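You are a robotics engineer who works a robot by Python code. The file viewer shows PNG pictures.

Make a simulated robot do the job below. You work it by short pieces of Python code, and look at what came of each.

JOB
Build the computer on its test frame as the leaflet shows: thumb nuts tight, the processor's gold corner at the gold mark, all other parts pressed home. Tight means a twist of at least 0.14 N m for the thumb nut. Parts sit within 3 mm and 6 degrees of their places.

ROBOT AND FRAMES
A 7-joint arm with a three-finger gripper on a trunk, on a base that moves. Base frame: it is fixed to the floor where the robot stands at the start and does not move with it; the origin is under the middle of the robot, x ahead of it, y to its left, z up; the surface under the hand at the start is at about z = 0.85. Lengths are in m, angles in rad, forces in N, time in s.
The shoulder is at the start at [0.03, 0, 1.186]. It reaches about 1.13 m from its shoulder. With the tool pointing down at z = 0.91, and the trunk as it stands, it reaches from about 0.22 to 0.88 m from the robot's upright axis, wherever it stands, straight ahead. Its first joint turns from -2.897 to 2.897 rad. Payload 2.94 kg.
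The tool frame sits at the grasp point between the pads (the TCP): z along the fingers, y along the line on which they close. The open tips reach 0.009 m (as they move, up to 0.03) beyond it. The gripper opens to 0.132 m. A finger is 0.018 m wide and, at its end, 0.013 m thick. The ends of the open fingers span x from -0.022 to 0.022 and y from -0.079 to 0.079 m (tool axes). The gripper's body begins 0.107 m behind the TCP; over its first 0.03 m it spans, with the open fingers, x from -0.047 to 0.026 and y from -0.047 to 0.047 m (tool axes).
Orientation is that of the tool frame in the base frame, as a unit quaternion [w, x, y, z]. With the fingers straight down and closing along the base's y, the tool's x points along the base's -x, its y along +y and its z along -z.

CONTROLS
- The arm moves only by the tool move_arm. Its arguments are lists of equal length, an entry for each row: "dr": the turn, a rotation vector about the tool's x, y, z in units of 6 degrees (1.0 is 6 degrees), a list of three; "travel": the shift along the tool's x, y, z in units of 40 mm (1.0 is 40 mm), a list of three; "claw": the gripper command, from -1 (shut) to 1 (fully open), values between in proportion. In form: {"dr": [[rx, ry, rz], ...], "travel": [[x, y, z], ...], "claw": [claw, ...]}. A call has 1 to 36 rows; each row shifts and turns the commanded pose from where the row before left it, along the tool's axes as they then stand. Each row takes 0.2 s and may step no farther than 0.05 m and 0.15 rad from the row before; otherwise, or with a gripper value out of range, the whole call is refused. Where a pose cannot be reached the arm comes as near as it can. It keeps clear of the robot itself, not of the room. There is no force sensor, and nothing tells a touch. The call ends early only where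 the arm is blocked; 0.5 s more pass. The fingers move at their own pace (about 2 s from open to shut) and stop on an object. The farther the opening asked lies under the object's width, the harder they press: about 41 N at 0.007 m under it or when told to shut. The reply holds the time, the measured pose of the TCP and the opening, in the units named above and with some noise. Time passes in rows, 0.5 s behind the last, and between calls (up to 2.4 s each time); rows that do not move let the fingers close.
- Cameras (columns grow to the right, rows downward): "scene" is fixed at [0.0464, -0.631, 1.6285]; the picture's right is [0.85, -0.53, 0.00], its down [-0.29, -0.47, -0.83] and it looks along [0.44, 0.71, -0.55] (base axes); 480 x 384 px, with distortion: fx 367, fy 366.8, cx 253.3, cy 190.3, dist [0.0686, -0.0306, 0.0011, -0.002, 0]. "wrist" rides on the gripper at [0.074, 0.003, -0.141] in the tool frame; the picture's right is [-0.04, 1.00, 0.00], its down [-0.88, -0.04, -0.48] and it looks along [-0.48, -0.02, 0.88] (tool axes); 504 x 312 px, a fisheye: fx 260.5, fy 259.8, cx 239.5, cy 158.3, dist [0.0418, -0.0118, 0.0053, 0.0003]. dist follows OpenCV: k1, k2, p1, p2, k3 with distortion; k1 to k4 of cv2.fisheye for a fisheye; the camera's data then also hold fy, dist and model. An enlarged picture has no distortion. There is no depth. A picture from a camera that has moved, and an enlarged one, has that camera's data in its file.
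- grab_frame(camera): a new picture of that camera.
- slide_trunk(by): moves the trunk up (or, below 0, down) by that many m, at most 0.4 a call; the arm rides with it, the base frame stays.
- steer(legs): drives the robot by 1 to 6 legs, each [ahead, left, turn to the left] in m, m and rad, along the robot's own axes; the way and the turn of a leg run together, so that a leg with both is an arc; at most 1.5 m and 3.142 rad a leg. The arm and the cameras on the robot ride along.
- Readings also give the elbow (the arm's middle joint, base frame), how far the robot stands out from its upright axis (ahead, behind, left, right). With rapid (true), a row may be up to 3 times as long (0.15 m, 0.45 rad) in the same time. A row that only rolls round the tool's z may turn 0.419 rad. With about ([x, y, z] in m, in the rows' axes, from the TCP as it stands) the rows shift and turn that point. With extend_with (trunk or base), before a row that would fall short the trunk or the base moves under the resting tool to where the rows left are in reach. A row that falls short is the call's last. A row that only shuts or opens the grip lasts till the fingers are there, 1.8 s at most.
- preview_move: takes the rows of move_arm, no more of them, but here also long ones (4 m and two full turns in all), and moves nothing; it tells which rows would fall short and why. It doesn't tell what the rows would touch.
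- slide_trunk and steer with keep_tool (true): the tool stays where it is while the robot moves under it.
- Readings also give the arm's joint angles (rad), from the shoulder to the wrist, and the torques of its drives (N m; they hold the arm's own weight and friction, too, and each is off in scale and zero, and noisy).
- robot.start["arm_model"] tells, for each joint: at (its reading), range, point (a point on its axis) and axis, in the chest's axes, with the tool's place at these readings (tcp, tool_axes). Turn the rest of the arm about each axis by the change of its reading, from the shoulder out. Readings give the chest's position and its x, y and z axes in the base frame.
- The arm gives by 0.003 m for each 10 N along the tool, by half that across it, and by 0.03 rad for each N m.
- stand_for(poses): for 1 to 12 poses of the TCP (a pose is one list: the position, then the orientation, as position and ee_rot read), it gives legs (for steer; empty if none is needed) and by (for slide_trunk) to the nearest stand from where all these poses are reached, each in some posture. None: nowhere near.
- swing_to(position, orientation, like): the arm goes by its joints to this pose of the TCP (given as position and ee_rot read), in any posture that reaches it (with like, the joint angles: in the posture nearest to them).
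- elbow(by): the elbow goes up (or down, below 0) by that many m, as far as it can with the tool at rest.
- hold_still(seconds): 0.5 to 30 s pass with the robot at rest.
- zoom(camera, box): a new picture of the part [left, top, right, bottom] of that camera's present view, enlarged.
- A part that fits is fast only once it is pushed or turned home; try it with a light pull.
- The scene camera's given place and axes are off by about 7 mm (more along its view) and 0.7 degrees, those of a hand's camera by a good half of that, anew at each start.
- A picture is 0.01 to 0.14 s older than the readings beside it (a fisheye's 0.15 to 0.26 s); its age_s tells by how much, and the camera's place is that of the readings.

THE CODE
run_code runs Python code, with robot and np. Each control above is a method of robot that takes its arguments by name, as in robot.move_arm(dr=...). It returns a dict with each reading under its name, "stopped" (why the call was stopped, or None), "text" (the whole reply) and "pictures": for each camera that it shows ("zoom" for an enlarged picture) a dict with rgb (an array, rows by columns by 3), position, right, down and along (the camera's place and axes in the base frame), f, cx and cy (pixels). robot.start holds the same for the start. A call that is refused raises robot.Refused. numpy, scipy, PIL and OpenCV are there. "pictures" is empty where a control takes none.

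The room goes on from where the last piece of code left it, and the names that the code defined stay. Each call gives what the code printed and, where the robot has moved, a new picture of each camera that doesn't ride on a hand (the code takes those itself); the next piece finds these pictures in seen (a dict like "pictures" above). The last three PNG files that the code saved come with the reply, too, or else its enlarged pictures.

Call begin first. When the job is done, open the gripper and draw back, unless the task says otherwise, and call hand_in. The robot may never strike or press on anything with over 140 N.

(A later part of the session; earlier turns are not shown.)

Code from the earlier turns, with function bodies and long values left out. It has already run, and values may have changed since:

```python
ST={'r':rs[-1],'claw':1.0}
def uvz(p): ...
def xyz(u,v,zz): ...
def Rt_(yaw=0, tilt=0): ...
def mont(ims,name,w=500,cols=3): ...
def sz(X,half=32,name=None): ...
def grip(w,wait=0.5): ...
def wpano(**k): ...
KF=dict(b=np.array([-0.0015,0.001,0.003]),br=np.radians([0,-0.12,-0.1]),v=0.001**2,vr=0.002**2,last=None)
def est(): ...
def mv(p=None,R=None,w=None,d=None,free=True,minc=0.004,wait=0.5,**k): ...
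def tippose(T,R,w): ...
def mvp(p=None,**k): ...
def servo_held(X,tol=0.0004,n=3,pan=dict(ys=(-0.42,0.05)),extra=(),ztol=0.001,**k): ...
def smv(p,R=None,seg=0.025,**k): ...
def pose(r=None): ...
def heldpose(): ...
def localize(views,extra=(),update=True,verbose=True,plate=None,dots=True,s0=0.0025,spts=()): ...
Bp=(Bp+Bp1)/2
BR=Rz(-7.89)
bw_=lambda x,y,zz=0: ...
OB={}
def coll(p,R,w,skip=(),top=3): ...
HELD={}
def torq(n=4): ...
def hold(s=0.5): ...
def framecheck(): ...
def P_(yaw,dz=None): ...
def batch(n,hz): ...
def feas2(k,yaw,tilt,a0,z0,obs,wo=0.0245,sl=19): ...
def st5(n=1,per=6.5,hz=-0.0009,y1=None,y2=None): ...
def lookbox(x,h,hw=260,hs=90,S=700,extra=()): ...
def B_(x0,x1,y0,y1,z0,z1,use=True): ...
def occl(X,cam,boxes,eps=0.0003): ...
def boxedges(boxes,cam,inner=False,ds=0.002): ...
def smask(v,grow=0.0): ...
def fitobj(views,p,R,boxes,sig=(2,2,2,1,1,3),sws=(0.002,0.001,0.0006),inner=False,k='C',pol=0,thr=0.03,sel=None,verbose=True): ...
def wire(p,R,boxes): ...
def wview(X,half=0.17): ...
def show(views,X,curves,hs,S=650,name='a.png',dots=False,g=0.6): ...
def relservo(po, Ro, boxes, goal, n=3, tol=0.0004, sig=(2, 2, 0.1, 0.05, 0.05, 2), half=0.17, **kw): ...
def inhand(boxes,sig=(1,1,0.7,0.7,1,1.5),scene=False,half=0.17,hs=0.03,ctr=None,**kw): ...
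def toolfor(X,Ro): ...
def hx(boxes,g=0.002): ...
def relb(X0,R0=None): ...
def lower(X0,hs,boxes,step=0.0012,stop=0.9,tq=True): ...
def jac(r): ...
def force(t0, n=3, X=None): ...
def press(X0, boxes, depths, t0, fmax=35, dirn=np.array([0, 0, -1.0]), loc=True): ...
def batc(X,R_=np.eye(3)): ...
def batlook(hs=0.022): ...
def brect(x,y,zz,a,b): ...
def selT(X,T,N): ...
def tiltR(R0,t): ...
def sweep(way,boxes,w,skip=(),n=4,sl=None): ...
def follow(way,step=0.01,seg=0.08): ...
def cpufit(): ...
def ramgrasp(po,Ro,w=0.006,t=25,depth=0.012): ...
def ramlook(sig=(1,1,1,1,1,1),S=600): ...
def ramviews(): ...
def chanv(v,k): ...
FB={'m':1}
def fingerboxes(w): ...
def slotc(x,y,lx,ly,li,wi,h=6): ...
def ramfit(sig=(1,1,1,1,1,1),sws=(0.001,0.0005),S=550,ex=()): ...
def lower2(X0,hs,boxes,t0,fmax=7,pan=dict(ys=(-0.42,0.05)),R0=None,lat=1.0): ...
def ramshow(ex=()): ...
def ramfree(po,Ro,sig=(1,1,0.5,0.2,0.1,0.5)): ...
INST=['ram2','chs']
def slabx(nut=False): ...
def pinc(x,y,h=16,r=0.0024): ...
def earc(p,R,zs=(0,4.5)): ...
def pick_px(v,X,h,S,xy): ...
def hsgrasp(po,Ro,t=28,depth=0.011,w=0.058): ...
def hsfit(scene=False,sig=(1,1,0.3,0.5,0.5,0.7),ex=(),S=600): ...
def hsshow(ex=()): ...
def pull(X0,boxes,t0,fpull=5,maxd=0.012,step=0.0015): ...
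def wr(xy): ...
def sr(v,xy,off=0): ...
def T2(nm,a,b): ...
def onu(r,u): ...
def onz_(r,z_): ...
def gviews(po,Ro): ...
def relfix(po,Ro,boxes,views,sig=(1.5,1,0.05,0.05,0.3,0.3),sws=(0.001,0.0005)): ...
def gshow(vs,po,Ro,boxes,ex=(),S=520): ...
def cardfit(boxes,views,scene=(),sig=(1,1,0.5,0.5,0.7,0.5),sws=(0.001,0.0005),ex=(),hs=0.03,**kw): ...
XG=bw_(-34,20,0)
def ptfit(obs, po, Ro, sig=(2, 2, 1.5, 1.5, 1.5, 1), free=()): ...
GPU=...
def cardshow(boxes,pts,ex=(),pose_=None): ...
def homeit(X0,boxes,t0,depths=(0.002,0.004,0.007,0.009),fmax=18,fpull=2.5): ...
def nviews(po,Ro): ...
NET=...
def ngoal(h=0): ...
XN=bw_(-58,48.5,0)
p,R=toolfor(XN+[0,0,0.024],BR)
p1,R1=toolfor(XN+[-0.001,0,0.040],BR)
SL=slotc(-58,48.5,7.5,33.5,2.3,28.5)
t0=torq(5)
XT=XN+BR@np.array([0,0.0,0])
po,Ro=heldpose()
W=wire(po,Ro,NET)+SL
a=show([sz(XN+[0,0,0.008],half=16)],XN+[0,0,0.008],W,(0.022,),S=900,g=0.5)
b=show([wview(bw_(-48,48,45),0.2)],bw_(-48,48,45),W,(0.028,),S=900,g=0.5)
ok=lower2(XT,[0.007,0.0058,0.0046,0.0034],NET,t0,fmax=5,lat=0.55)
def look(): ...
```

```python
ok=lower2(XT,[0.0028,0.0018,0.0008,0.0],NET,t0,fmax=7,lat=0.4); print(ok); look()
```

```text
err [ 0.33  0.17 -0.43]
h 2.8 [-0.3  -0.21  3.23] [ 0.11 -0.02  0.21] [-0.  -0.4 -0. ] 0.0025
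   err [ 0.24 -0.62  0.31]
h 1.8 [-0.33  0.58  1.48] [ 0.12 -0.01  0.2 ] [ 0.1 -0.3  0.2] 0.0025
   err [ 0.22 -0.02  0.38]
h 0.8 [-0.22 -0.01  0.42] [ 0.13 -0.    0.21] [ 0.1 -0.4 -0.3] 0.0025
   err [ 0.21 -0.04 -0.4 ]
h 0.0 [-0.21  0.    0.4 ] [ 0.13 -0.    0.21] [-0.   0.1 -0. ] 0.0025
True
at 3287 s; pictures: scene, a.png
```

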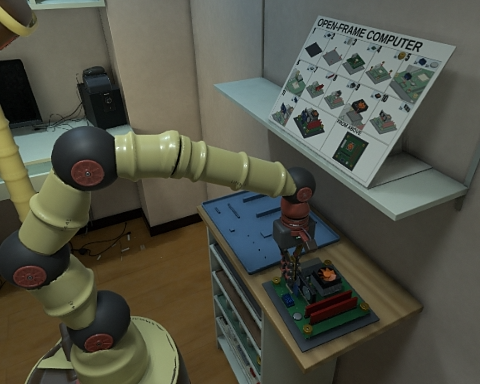

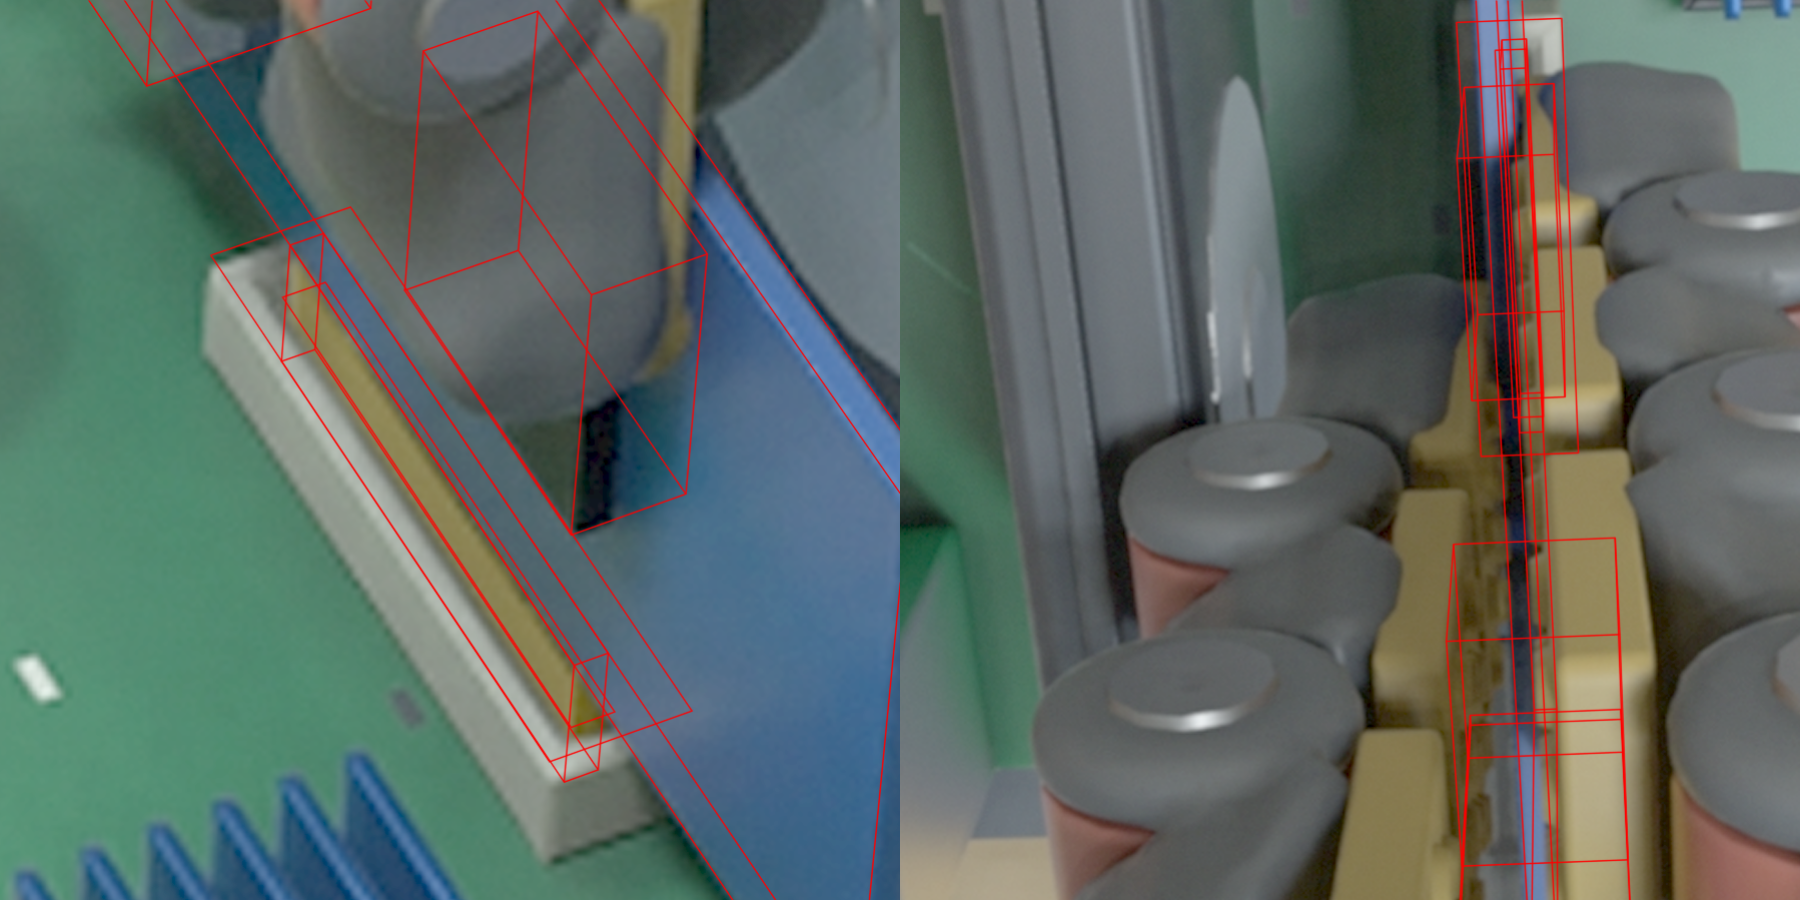

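```python
homeit(XN,NET,t0,depths=(0.0012,0.0025,0.0045,0.0065,0.008),fmax=18,fpull=2.5); look()
```

```text
d 1.2 F [2.4 0.3 0.7] [ 0.12  0.17 -0.42] 0.0025
d 2.5 F [3.3 1.8 3.3] [ 0.17  0.17 -0.43] 0.0025
d 4.5 F [ 0.1 -0.2  7.3] [ 0.17  0.17 -0.42] 0.0025
d 6.5 F [-1.   0.2 10.9] [ 0.21  0.16 -0.44] 0.0025
!! reading off by [ 0.8 -0.5  6.4]
d 8.0 F [-2.   0.2 14.7] [ 0.25  0.16 -0.44] 0.0025
d 0.8 F [ 1.8  3.2 -0.8] [ 0.1   0.16 -0.43] 0.0025
   F [ 1.5  2.9 -0.6] reading-aim -1.4
d 0.8 F [ 1.8  3.4 -0.4] [ 0.09  0.16 -0.45] 0.0025
   F [ 1.8  3.  -0.8] reading-aim -2.2
d 0.8 F [ 2.5  3.1 -2.7] [ 0.08  0.16 -0.48] 0.0025
   F [ 2.6  3.1 -2.8] reading-aim -3.0
d 4.4 F [-0.9  1.4  3.4] [ 0.08  0.15 -0.45] 0.0025
d 7.4 F [-3.   0.9  9.4] [ 0.14  0.15 -0.5 ] 0.0025
[ 4.3  1.6 -0.7]
at 3326 s; pictures: scene, a.png
```

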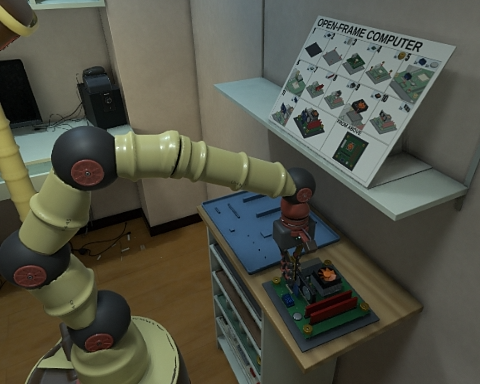

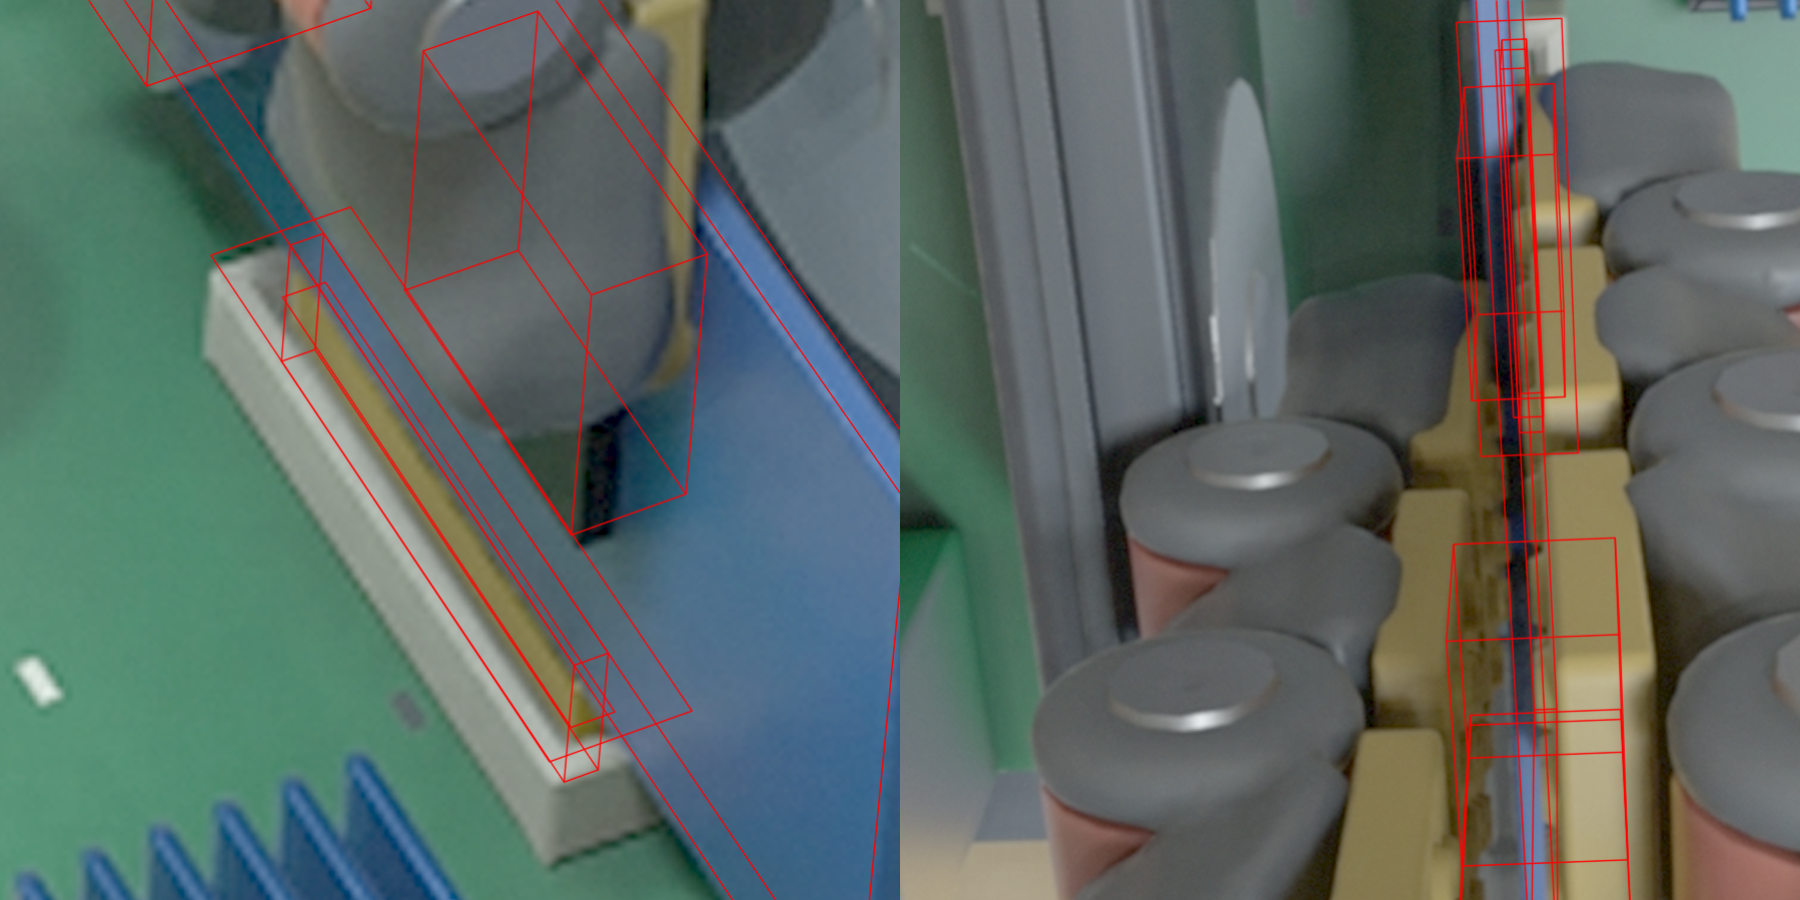

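```python
for i in range(4):
    F=force(t0,3); print('F',F.round(1))
    if np.linalg.norm(F[:2])<1.3: break
    mvp(d=np.r_[F[:2]*0.00018,0],step=0.001,free=False)
up=0
for i in range(6):
    press(XN,NET,[0.0007],t0,dirn=np.array([0,0,1.]),fmax=99); up+=0.0007; F=force(t0,3); print('   F',F.round(1))
    if F[2]<-2.6: break
    mvp(d=np.r_[np.clip(F[:2],-3,3)*0.00012,0],step=0.001,free=False)
print(up)
```

```text
F [ 4.5  1.7 -0.5]
F [-1.4  1.8 -1.5]
F [-1.9  2.  -1.5]
F [ 1.4  0.  -1.7]
d 0.7 F [-1.4  1.6 -4.8] [ 0.07  0.14 -0.48] 0.0025
   F [-1.7  1.7 -4.2]
0.0007
at 3339 s; pictures: scene, 9154_zoom.png, 9155_zoom.png, 9156_zoom.png
```

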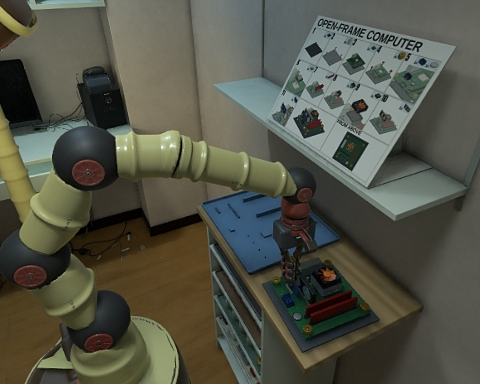

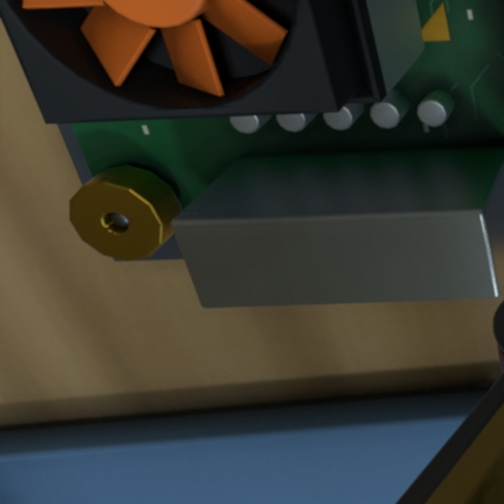

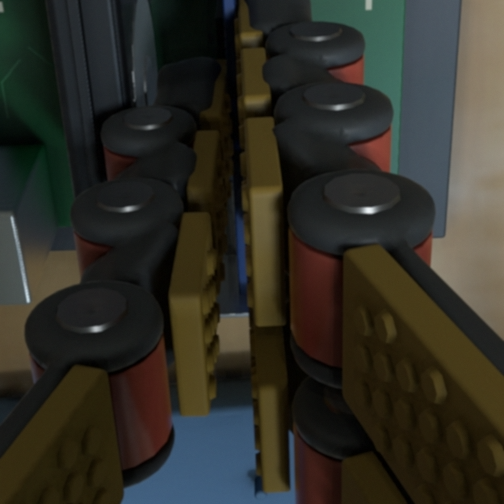

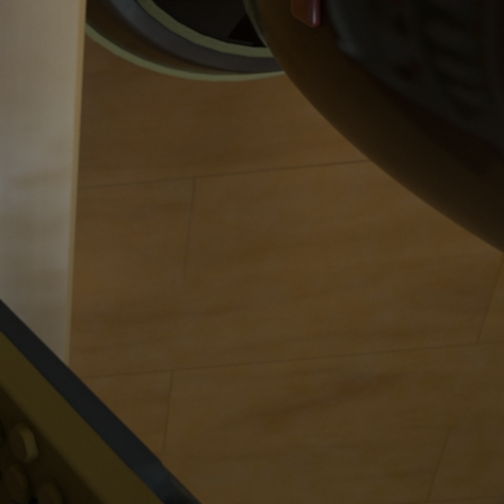

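```python
dn=press(XN,NET,[0.003,0.006,0.009,0.011],t0,fmax=16)
mvp(d=[0,0,dn-0.002],step=0.002,free=False); F=force(t0,3); print(F.round(1))
for i in range(3):
    if abs(F[2])<1.5 and abs(F[1])<2 and 0<F[0]<3: break
    mvp(d=np.array([(F[0]-1.5)*0.00012,F[1]*0.00012,F[2]*0.0003]),step=0.001,free=False); F=force(t0,3); print(F.round(1))
print(grip(0.0063)); print(force(t0,3).round(1))
sv=dict(HELD); KF['v']=0.002**2; rd=np.mean([ (hold(),pose()[0])[1] for _ in range(3)],0); KF['b']=KF['b']+rd+[0.0007,0.0005,0.0008]-est()[0]
V=wpano(ys=(-0.42,0.05)); localize(V,hx(NET)); print(relb(XN))
v=wview(bw_(-52,48,45),0.22); mont([v['rgb'],sz(XN+[0,0,0.03],half=22)['rgb']],'a.png',w=800,cols=2)
```

```text
d 3.0 F [-3.2  1.5 -0.4] [ 0.1   0.14 -0.48] 0.0025
d 6.0 F [-5.3  1.8  7.4] [ 0.16  0.14 -0.5 ] 0.0025
!! reading off by [ 0.4 -1.7  6.7]
d 9.0 F [-4.9  1.1 13.4] [ 0.27  0.13 -0.51] 0.0025
!! reading off by [ 0.4 -1.7  8.7]
d 11.0 F [-6.8  1.9 17.2] [ 0.27  0.13 -0.54] 0.0025
[ 1.1  2.7 -1.1]
[ 0.9  2.6 -0.8]
[0.3 0.3 2.8]
[1.9 0.  1.7]
0.0029
[-0.7  0.5  3.1]
loc d [ 0.23  0.08 -0.54 -0.2  -1.65  0.04] sd [0.1  0.09 0.14] pts 6 edges 32 med 0.23 vs read [0.9 0.6 0.3]
(array([-0.22,  0.04,  0.16]), array([ 0.14, -0.1 ,  0.22]))
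at 3365 s; pictures: scene, a.png
```

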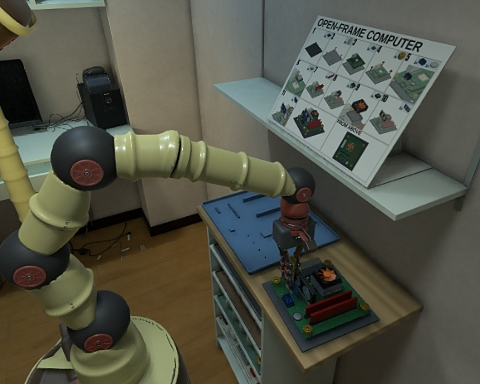

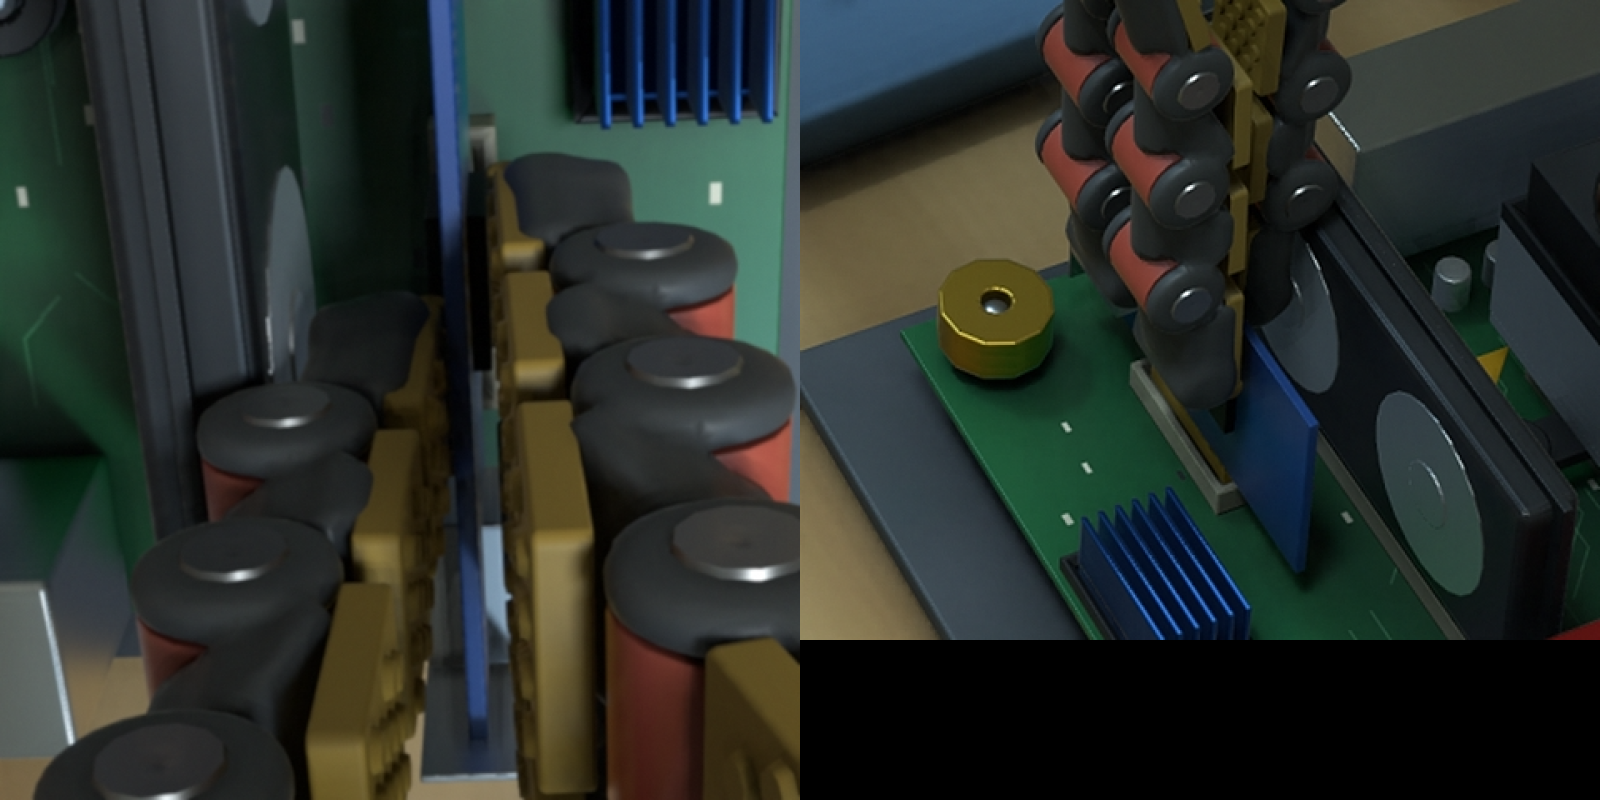

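```python
print(hold()['opening'],force(t0,3).round(1))
for dz in (0.002,0.003,0.005,0.006,0.010,0.015):
    mvp(d=[0,0,dz],step=0.002,free=False); F=force(t0,2); print(dz,F.round(1),ST['r']['opening'])
    if np.linalg.norm(F)>5: break
HELD.clear()
OB['netc']=('b',bw_(-58,47.5,26),BR.copy(),np.array([0.006,0.04,0.026])); INST.append('netc')
KF['v']=0.002**2
V=wpano(); localize(V,slabx())
vs=nviews(XN,BR); ss=[sz(XN+[0,0,0.025],half=18)]; FB['m']=0; q,Rq=fitobj(vs+ss,XN,BR,NET,sig=(1,1,1,1,1,1),sws=(0.001,0.0005)); FB['m']=1
mont(show(ss,XN+[0,0,0.025],wire(XN,BR,NET),(0.045,),S=900,g=0.5)+[sz(bw_(-20,0,20),half=55)['rgb']],'a.png',w=900,cols=2)
```

```text
0.0053 [-1.6  0.5  3.7]
0.002 [-1.7  1.3 -2.1] 0.0059
0.003 [-1.2 -0.4  1.5] 0.0053
0.005 [-0.1 -0.1  0.2] 0.0059
0.006 [-0.2 -0.1  0.3] 0.0059
0.01 [-0.3 -0.1  0.3] 0.0059
0.015 [-0.4 -0.2  0.8] 0.0059
loc d [ 0.   -1.69 -0.77 -1.04 -1.25 -0.36] sd [0.1  0.13 0.14] pts 9 edges 62 med 0.2 vs read [ 0.7  1.  -0.2]
obj d [ 0.05 -0.14 -0.27  0.36  0.16  0.08] sd [0.04 0.09 0.08 0.14 0.06 0.03] n [37, 64, 48, 116] med 0.39
at 3383 s; pictures: scene, a.png
```

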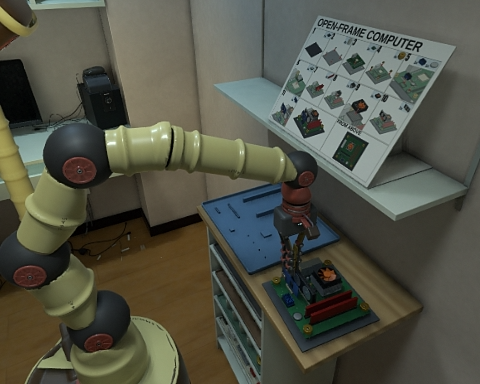

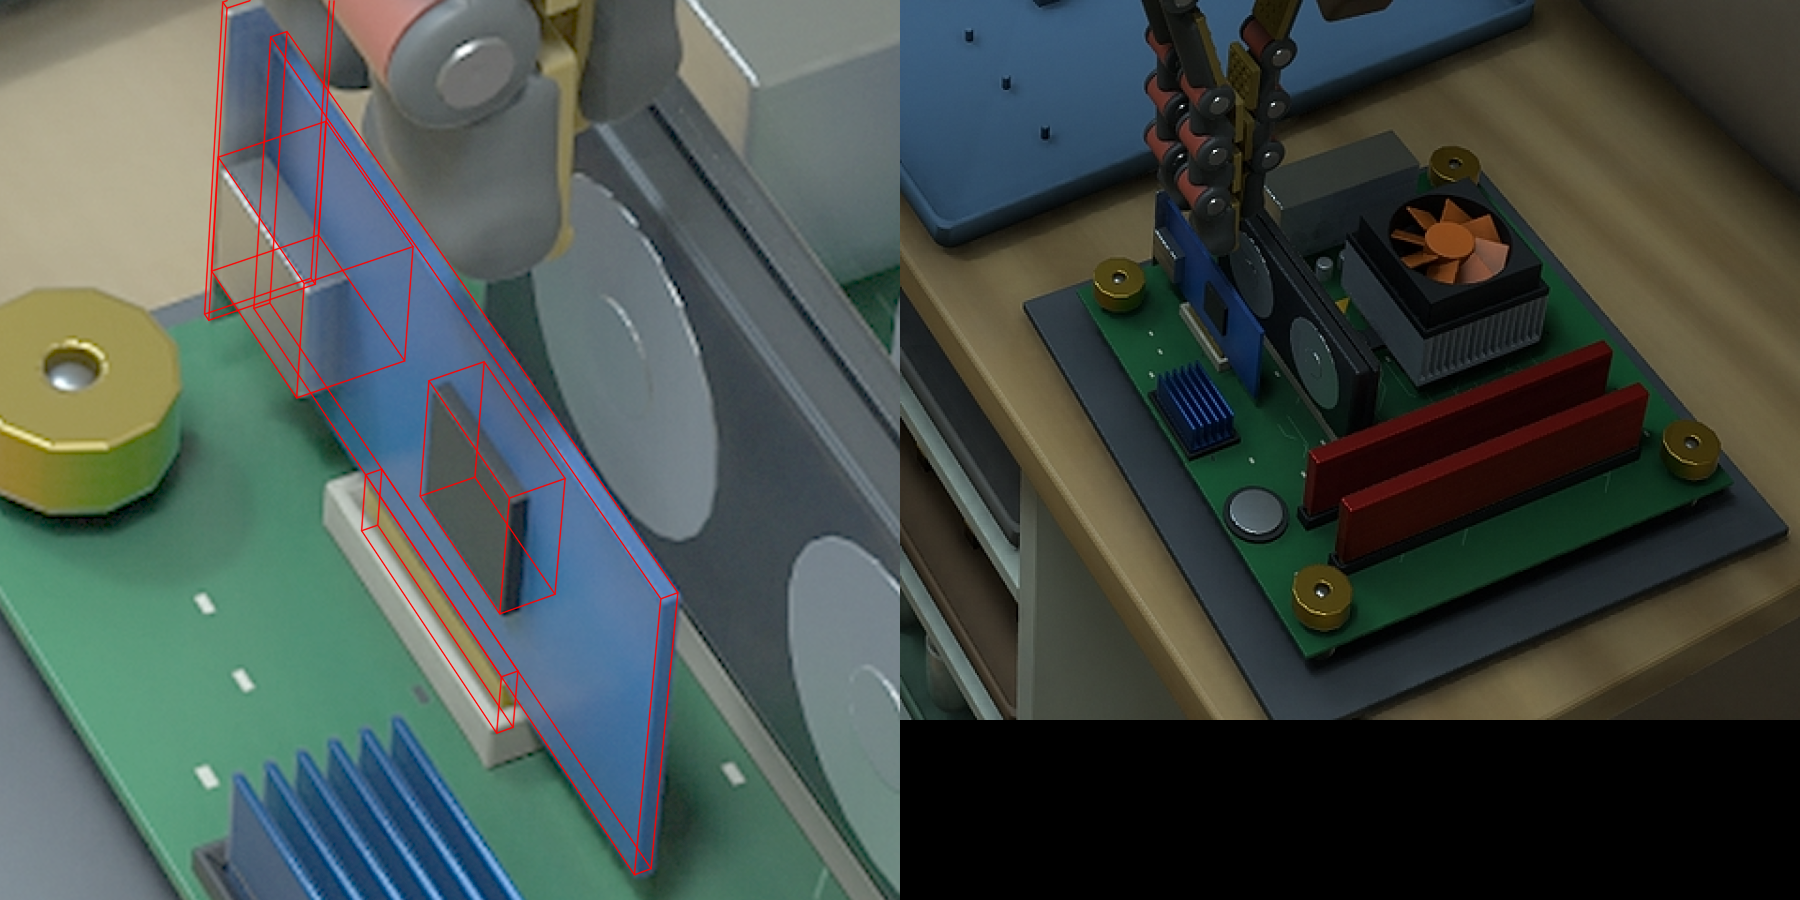

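```python
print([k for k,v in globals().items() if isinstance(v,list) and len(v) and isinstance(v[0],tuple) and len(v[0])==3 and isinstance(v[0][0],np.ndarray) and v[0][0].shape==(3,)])
print(GPU if 'GPU' in globals() else None)
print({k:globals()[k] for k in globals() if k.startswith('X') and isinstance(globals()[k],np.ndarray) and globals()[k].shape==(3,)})
grip(0.05)
smv(tippose(bw_(-30,10,95),Rt_(86),0.05),seg=0.05,step=0.008)
V=wpano(); localize(V,slabx()); print(framecheck())
v=wview(bw_(0,0,30),0.6); mont([v['rgb'],sz(bw_(0,0,20),half=55)['rgb']],'a.png',w=900,cols=2)
```

```text
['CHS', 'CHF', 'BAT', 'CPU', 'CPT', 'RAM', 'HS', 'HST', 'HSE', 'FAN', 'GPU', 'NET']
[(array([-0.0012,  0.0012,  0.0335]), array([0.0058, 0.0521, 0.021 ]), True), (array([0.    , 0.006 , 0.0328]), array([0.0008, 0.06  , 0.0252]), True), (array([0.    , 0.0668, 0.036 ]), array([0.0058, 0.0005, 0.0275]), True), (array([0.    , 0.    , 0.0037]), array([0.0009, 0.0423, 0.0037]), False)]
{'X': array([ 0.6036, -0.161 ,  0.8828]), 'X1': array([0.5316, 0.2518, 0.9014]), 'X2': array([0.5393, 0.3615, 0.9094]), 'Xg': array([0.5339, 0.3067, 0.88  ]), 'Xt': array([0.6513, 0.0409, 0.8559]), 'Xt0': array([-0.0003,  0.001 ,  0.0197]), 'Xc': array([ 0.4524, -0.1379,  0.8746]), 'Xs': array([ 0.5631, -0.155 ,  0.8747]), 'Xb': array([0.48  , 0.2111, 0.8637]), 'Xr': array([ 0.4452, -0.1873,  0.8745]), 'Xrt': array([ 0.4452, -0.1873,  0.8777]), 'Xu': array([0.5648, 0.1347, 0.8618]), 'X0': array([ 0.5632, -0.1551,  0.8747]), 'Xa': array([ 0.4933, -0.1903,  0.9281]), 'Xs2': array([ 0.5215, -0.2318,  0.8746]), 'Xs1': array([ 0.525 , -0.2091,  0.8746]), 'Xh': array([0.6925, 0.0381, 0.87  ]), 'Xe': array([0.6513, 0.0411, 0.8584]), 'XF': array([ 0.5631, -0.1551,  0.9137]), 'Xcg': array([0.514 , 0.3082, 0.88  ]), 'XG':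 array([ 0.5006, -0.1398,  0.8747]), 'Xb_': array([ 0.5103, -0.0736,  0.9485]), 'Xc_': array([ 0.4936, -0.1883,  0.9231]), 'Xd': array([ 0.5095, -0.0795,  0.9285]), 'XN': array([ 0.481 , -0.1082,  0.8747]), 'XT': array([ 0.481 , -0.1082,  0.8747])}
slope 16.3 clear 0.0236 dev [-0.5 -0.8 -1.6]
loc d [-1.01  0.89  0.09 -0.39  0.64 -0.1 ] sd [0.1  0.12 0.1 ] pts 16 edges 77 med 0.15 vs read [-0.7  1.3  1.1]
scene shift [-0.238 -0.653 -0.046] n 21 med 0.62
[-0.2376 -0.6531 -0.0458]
at 3387 s; pictures: scene, a.png
```

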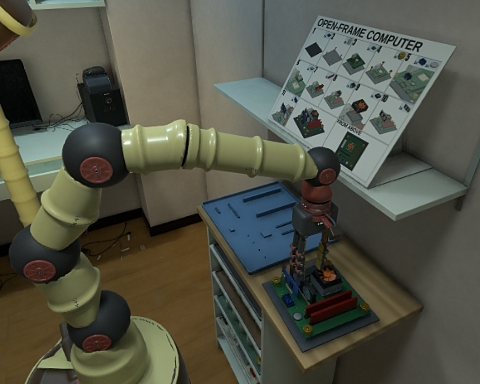

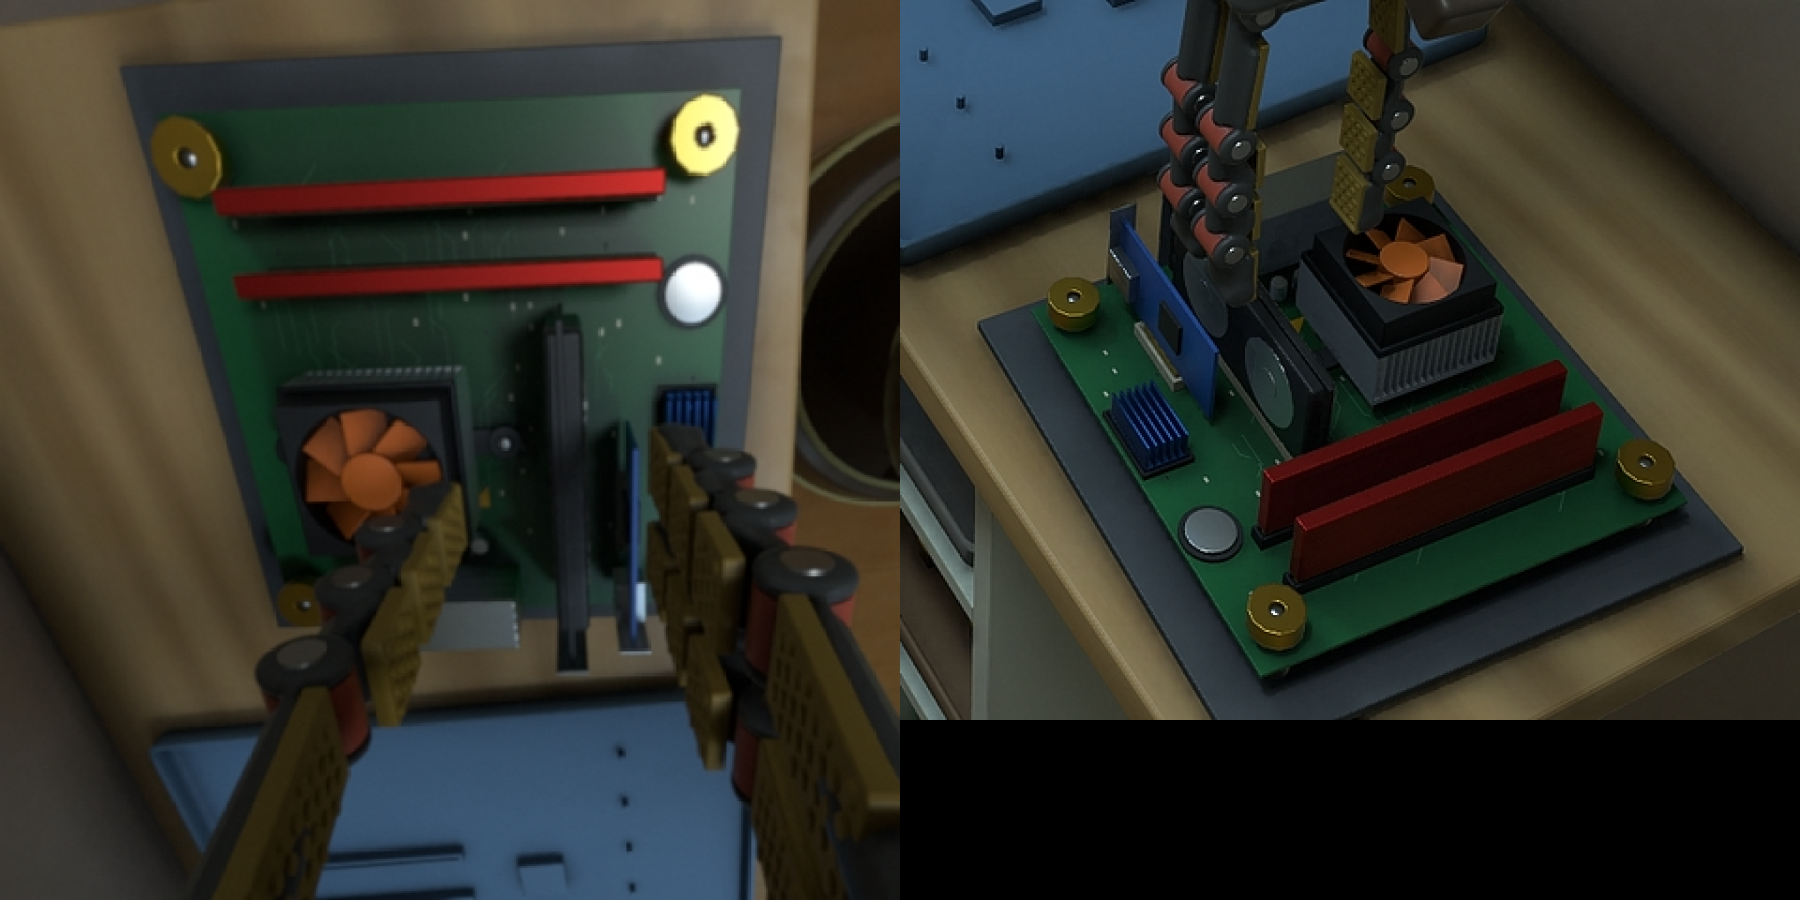

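```python
print((XG-Bp)@BR*1000)
vs=gviews(XG,BR); ss=[sz(XG+BR@np.array([0,-0.03,0.03]),half=18)]; FB['m']=0; q,Rq=fitobj(vs+ss,XG,BR,GPU,sig=(1.5,1.5,1.5,1.5,2,1),sws=(0.0012,0.0006)); FB['m']=1
ims=gshow(vs,XG,BR,GPU)+show(ss,XG+BR@np.array([0,-0.03,0.03]),wire(XG,BR,GPU),(0.05,),S=520,g=0.5)
mont(ims,'a.png',w=800,cols=2)
```

```text
[-34.  20.   0.]
obj d [ 0.27  1.36 -0.06  0.8  -0.15  0.07] sd [0.04 0.1  0.09 0.14 0.05 0.02] n [84, 37, 82, 57] med 0.53
at 3387 s; pictures: a.png
```

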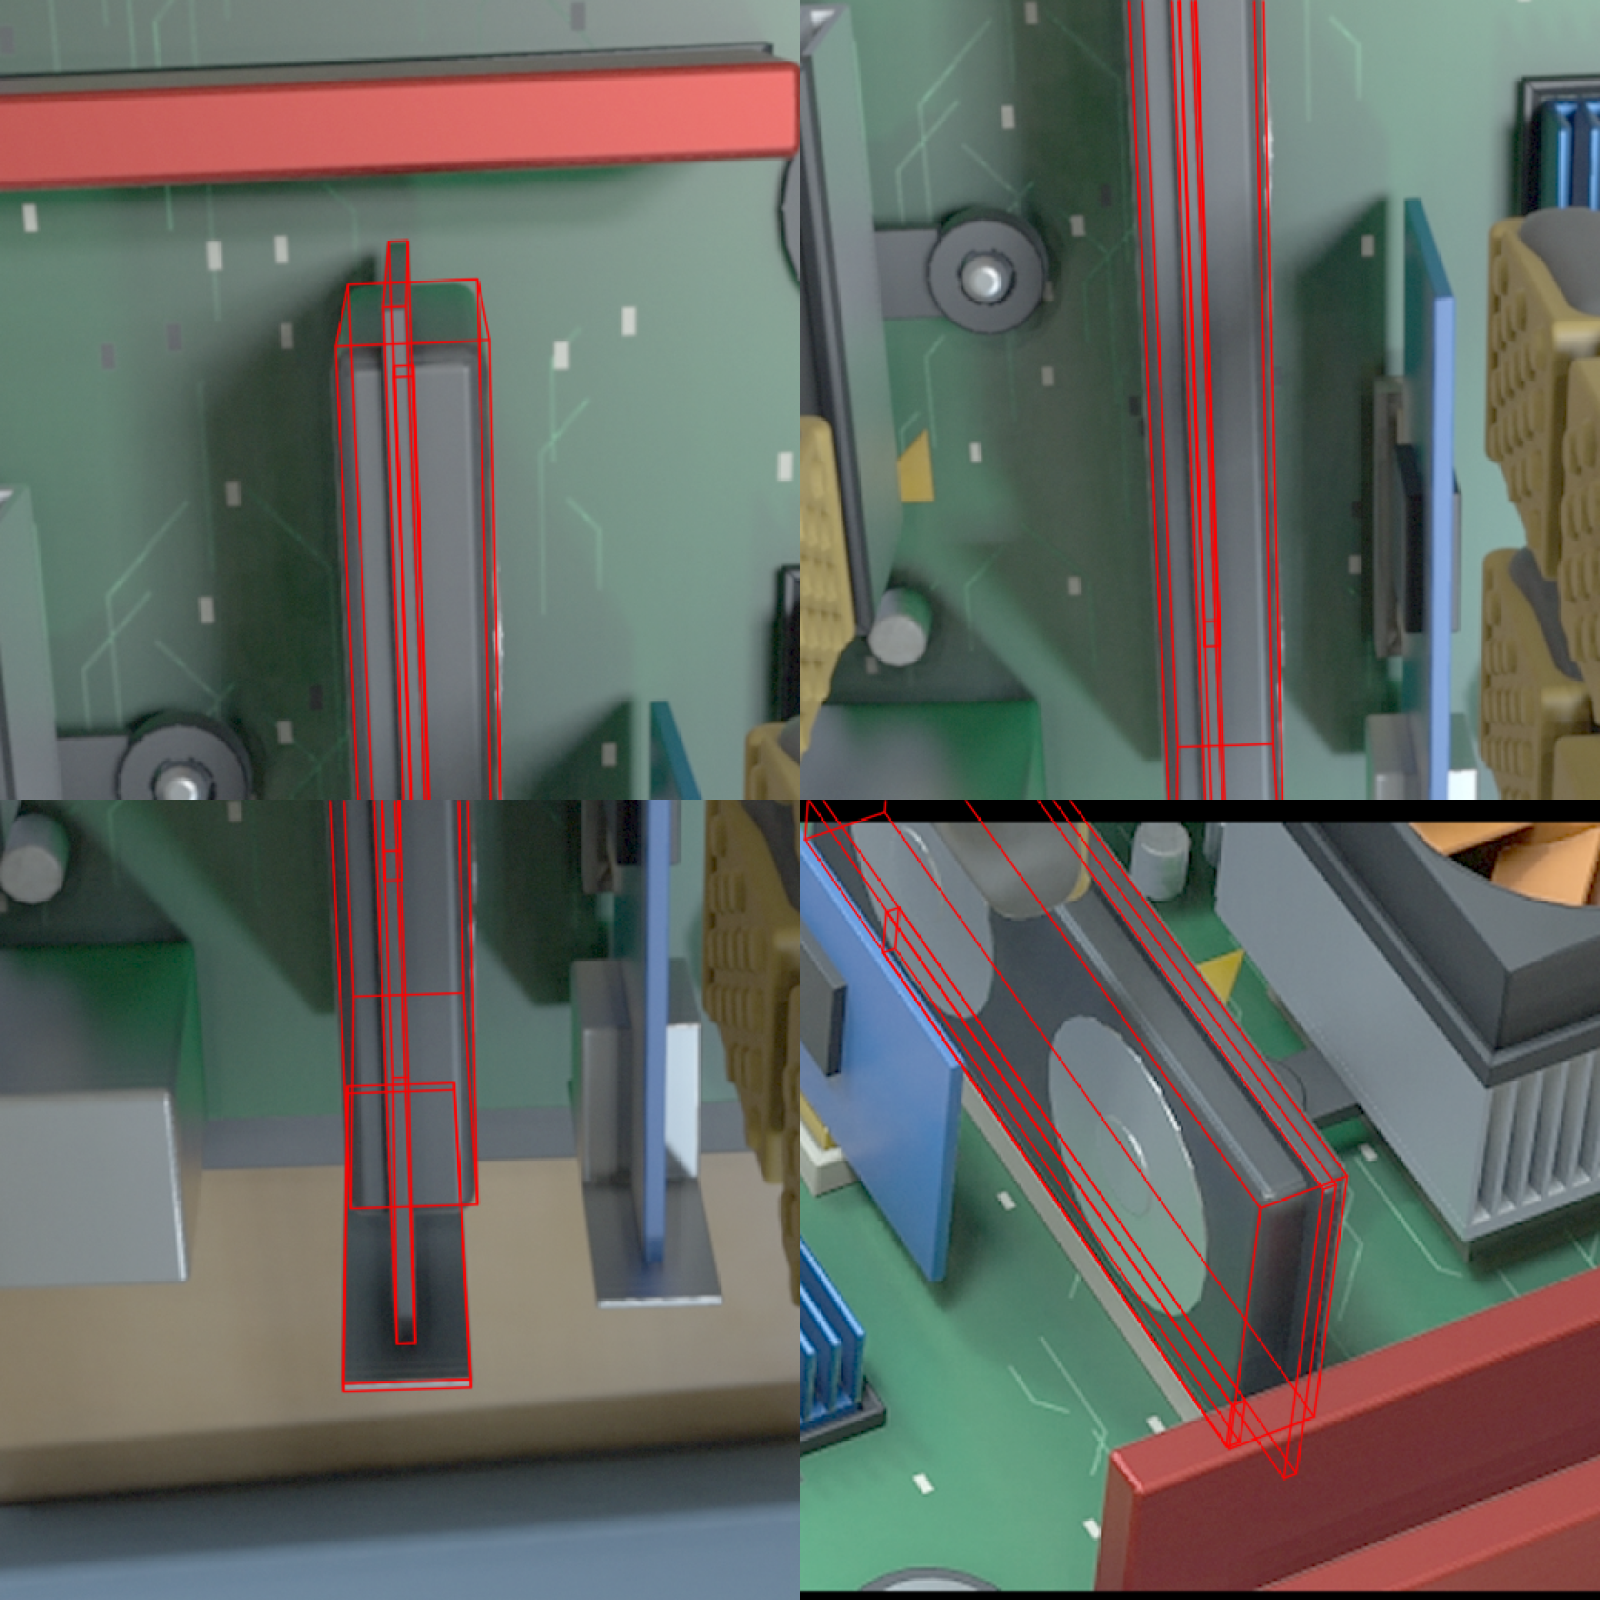

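```python
e=est()[0]; u,v_,z_=uvz(e)
smv(xyz(u-0.05,v_,z_+0.01),seg=0.05,step=0.012)
smv(xyz(u-0.13,v_+0.10,z_+0.06),seg=0.08,step=0.015)
grip(0.13,wait=2.0); print(hold()['opening'],ST['r']['position'])
zz=lambda b: robot.zoom(camera='scene',box=b)['pictures']['zoom']['rgb']
mont([zz([255,250,385,354]),zz([190,165,350,293])],'a.png',w=900,cols=2)
mont([zz([290,10,380,82]),zz([360,25,460,105]),zz([270,55,360,127]),zz([335,75,435,155])],'b.png',w=900,cols=2)
```

```text
slope 16.1 clear 0.0638 dev [ 1.1 -1.1 -1.2]
slope 8.9 clear 0.1442 dev [ 0.4 -1.3  1. ]
0.13 [0.3803, -0.0438, 1.062]
at 3397 s; pictures: scene, a.png, b.png
```

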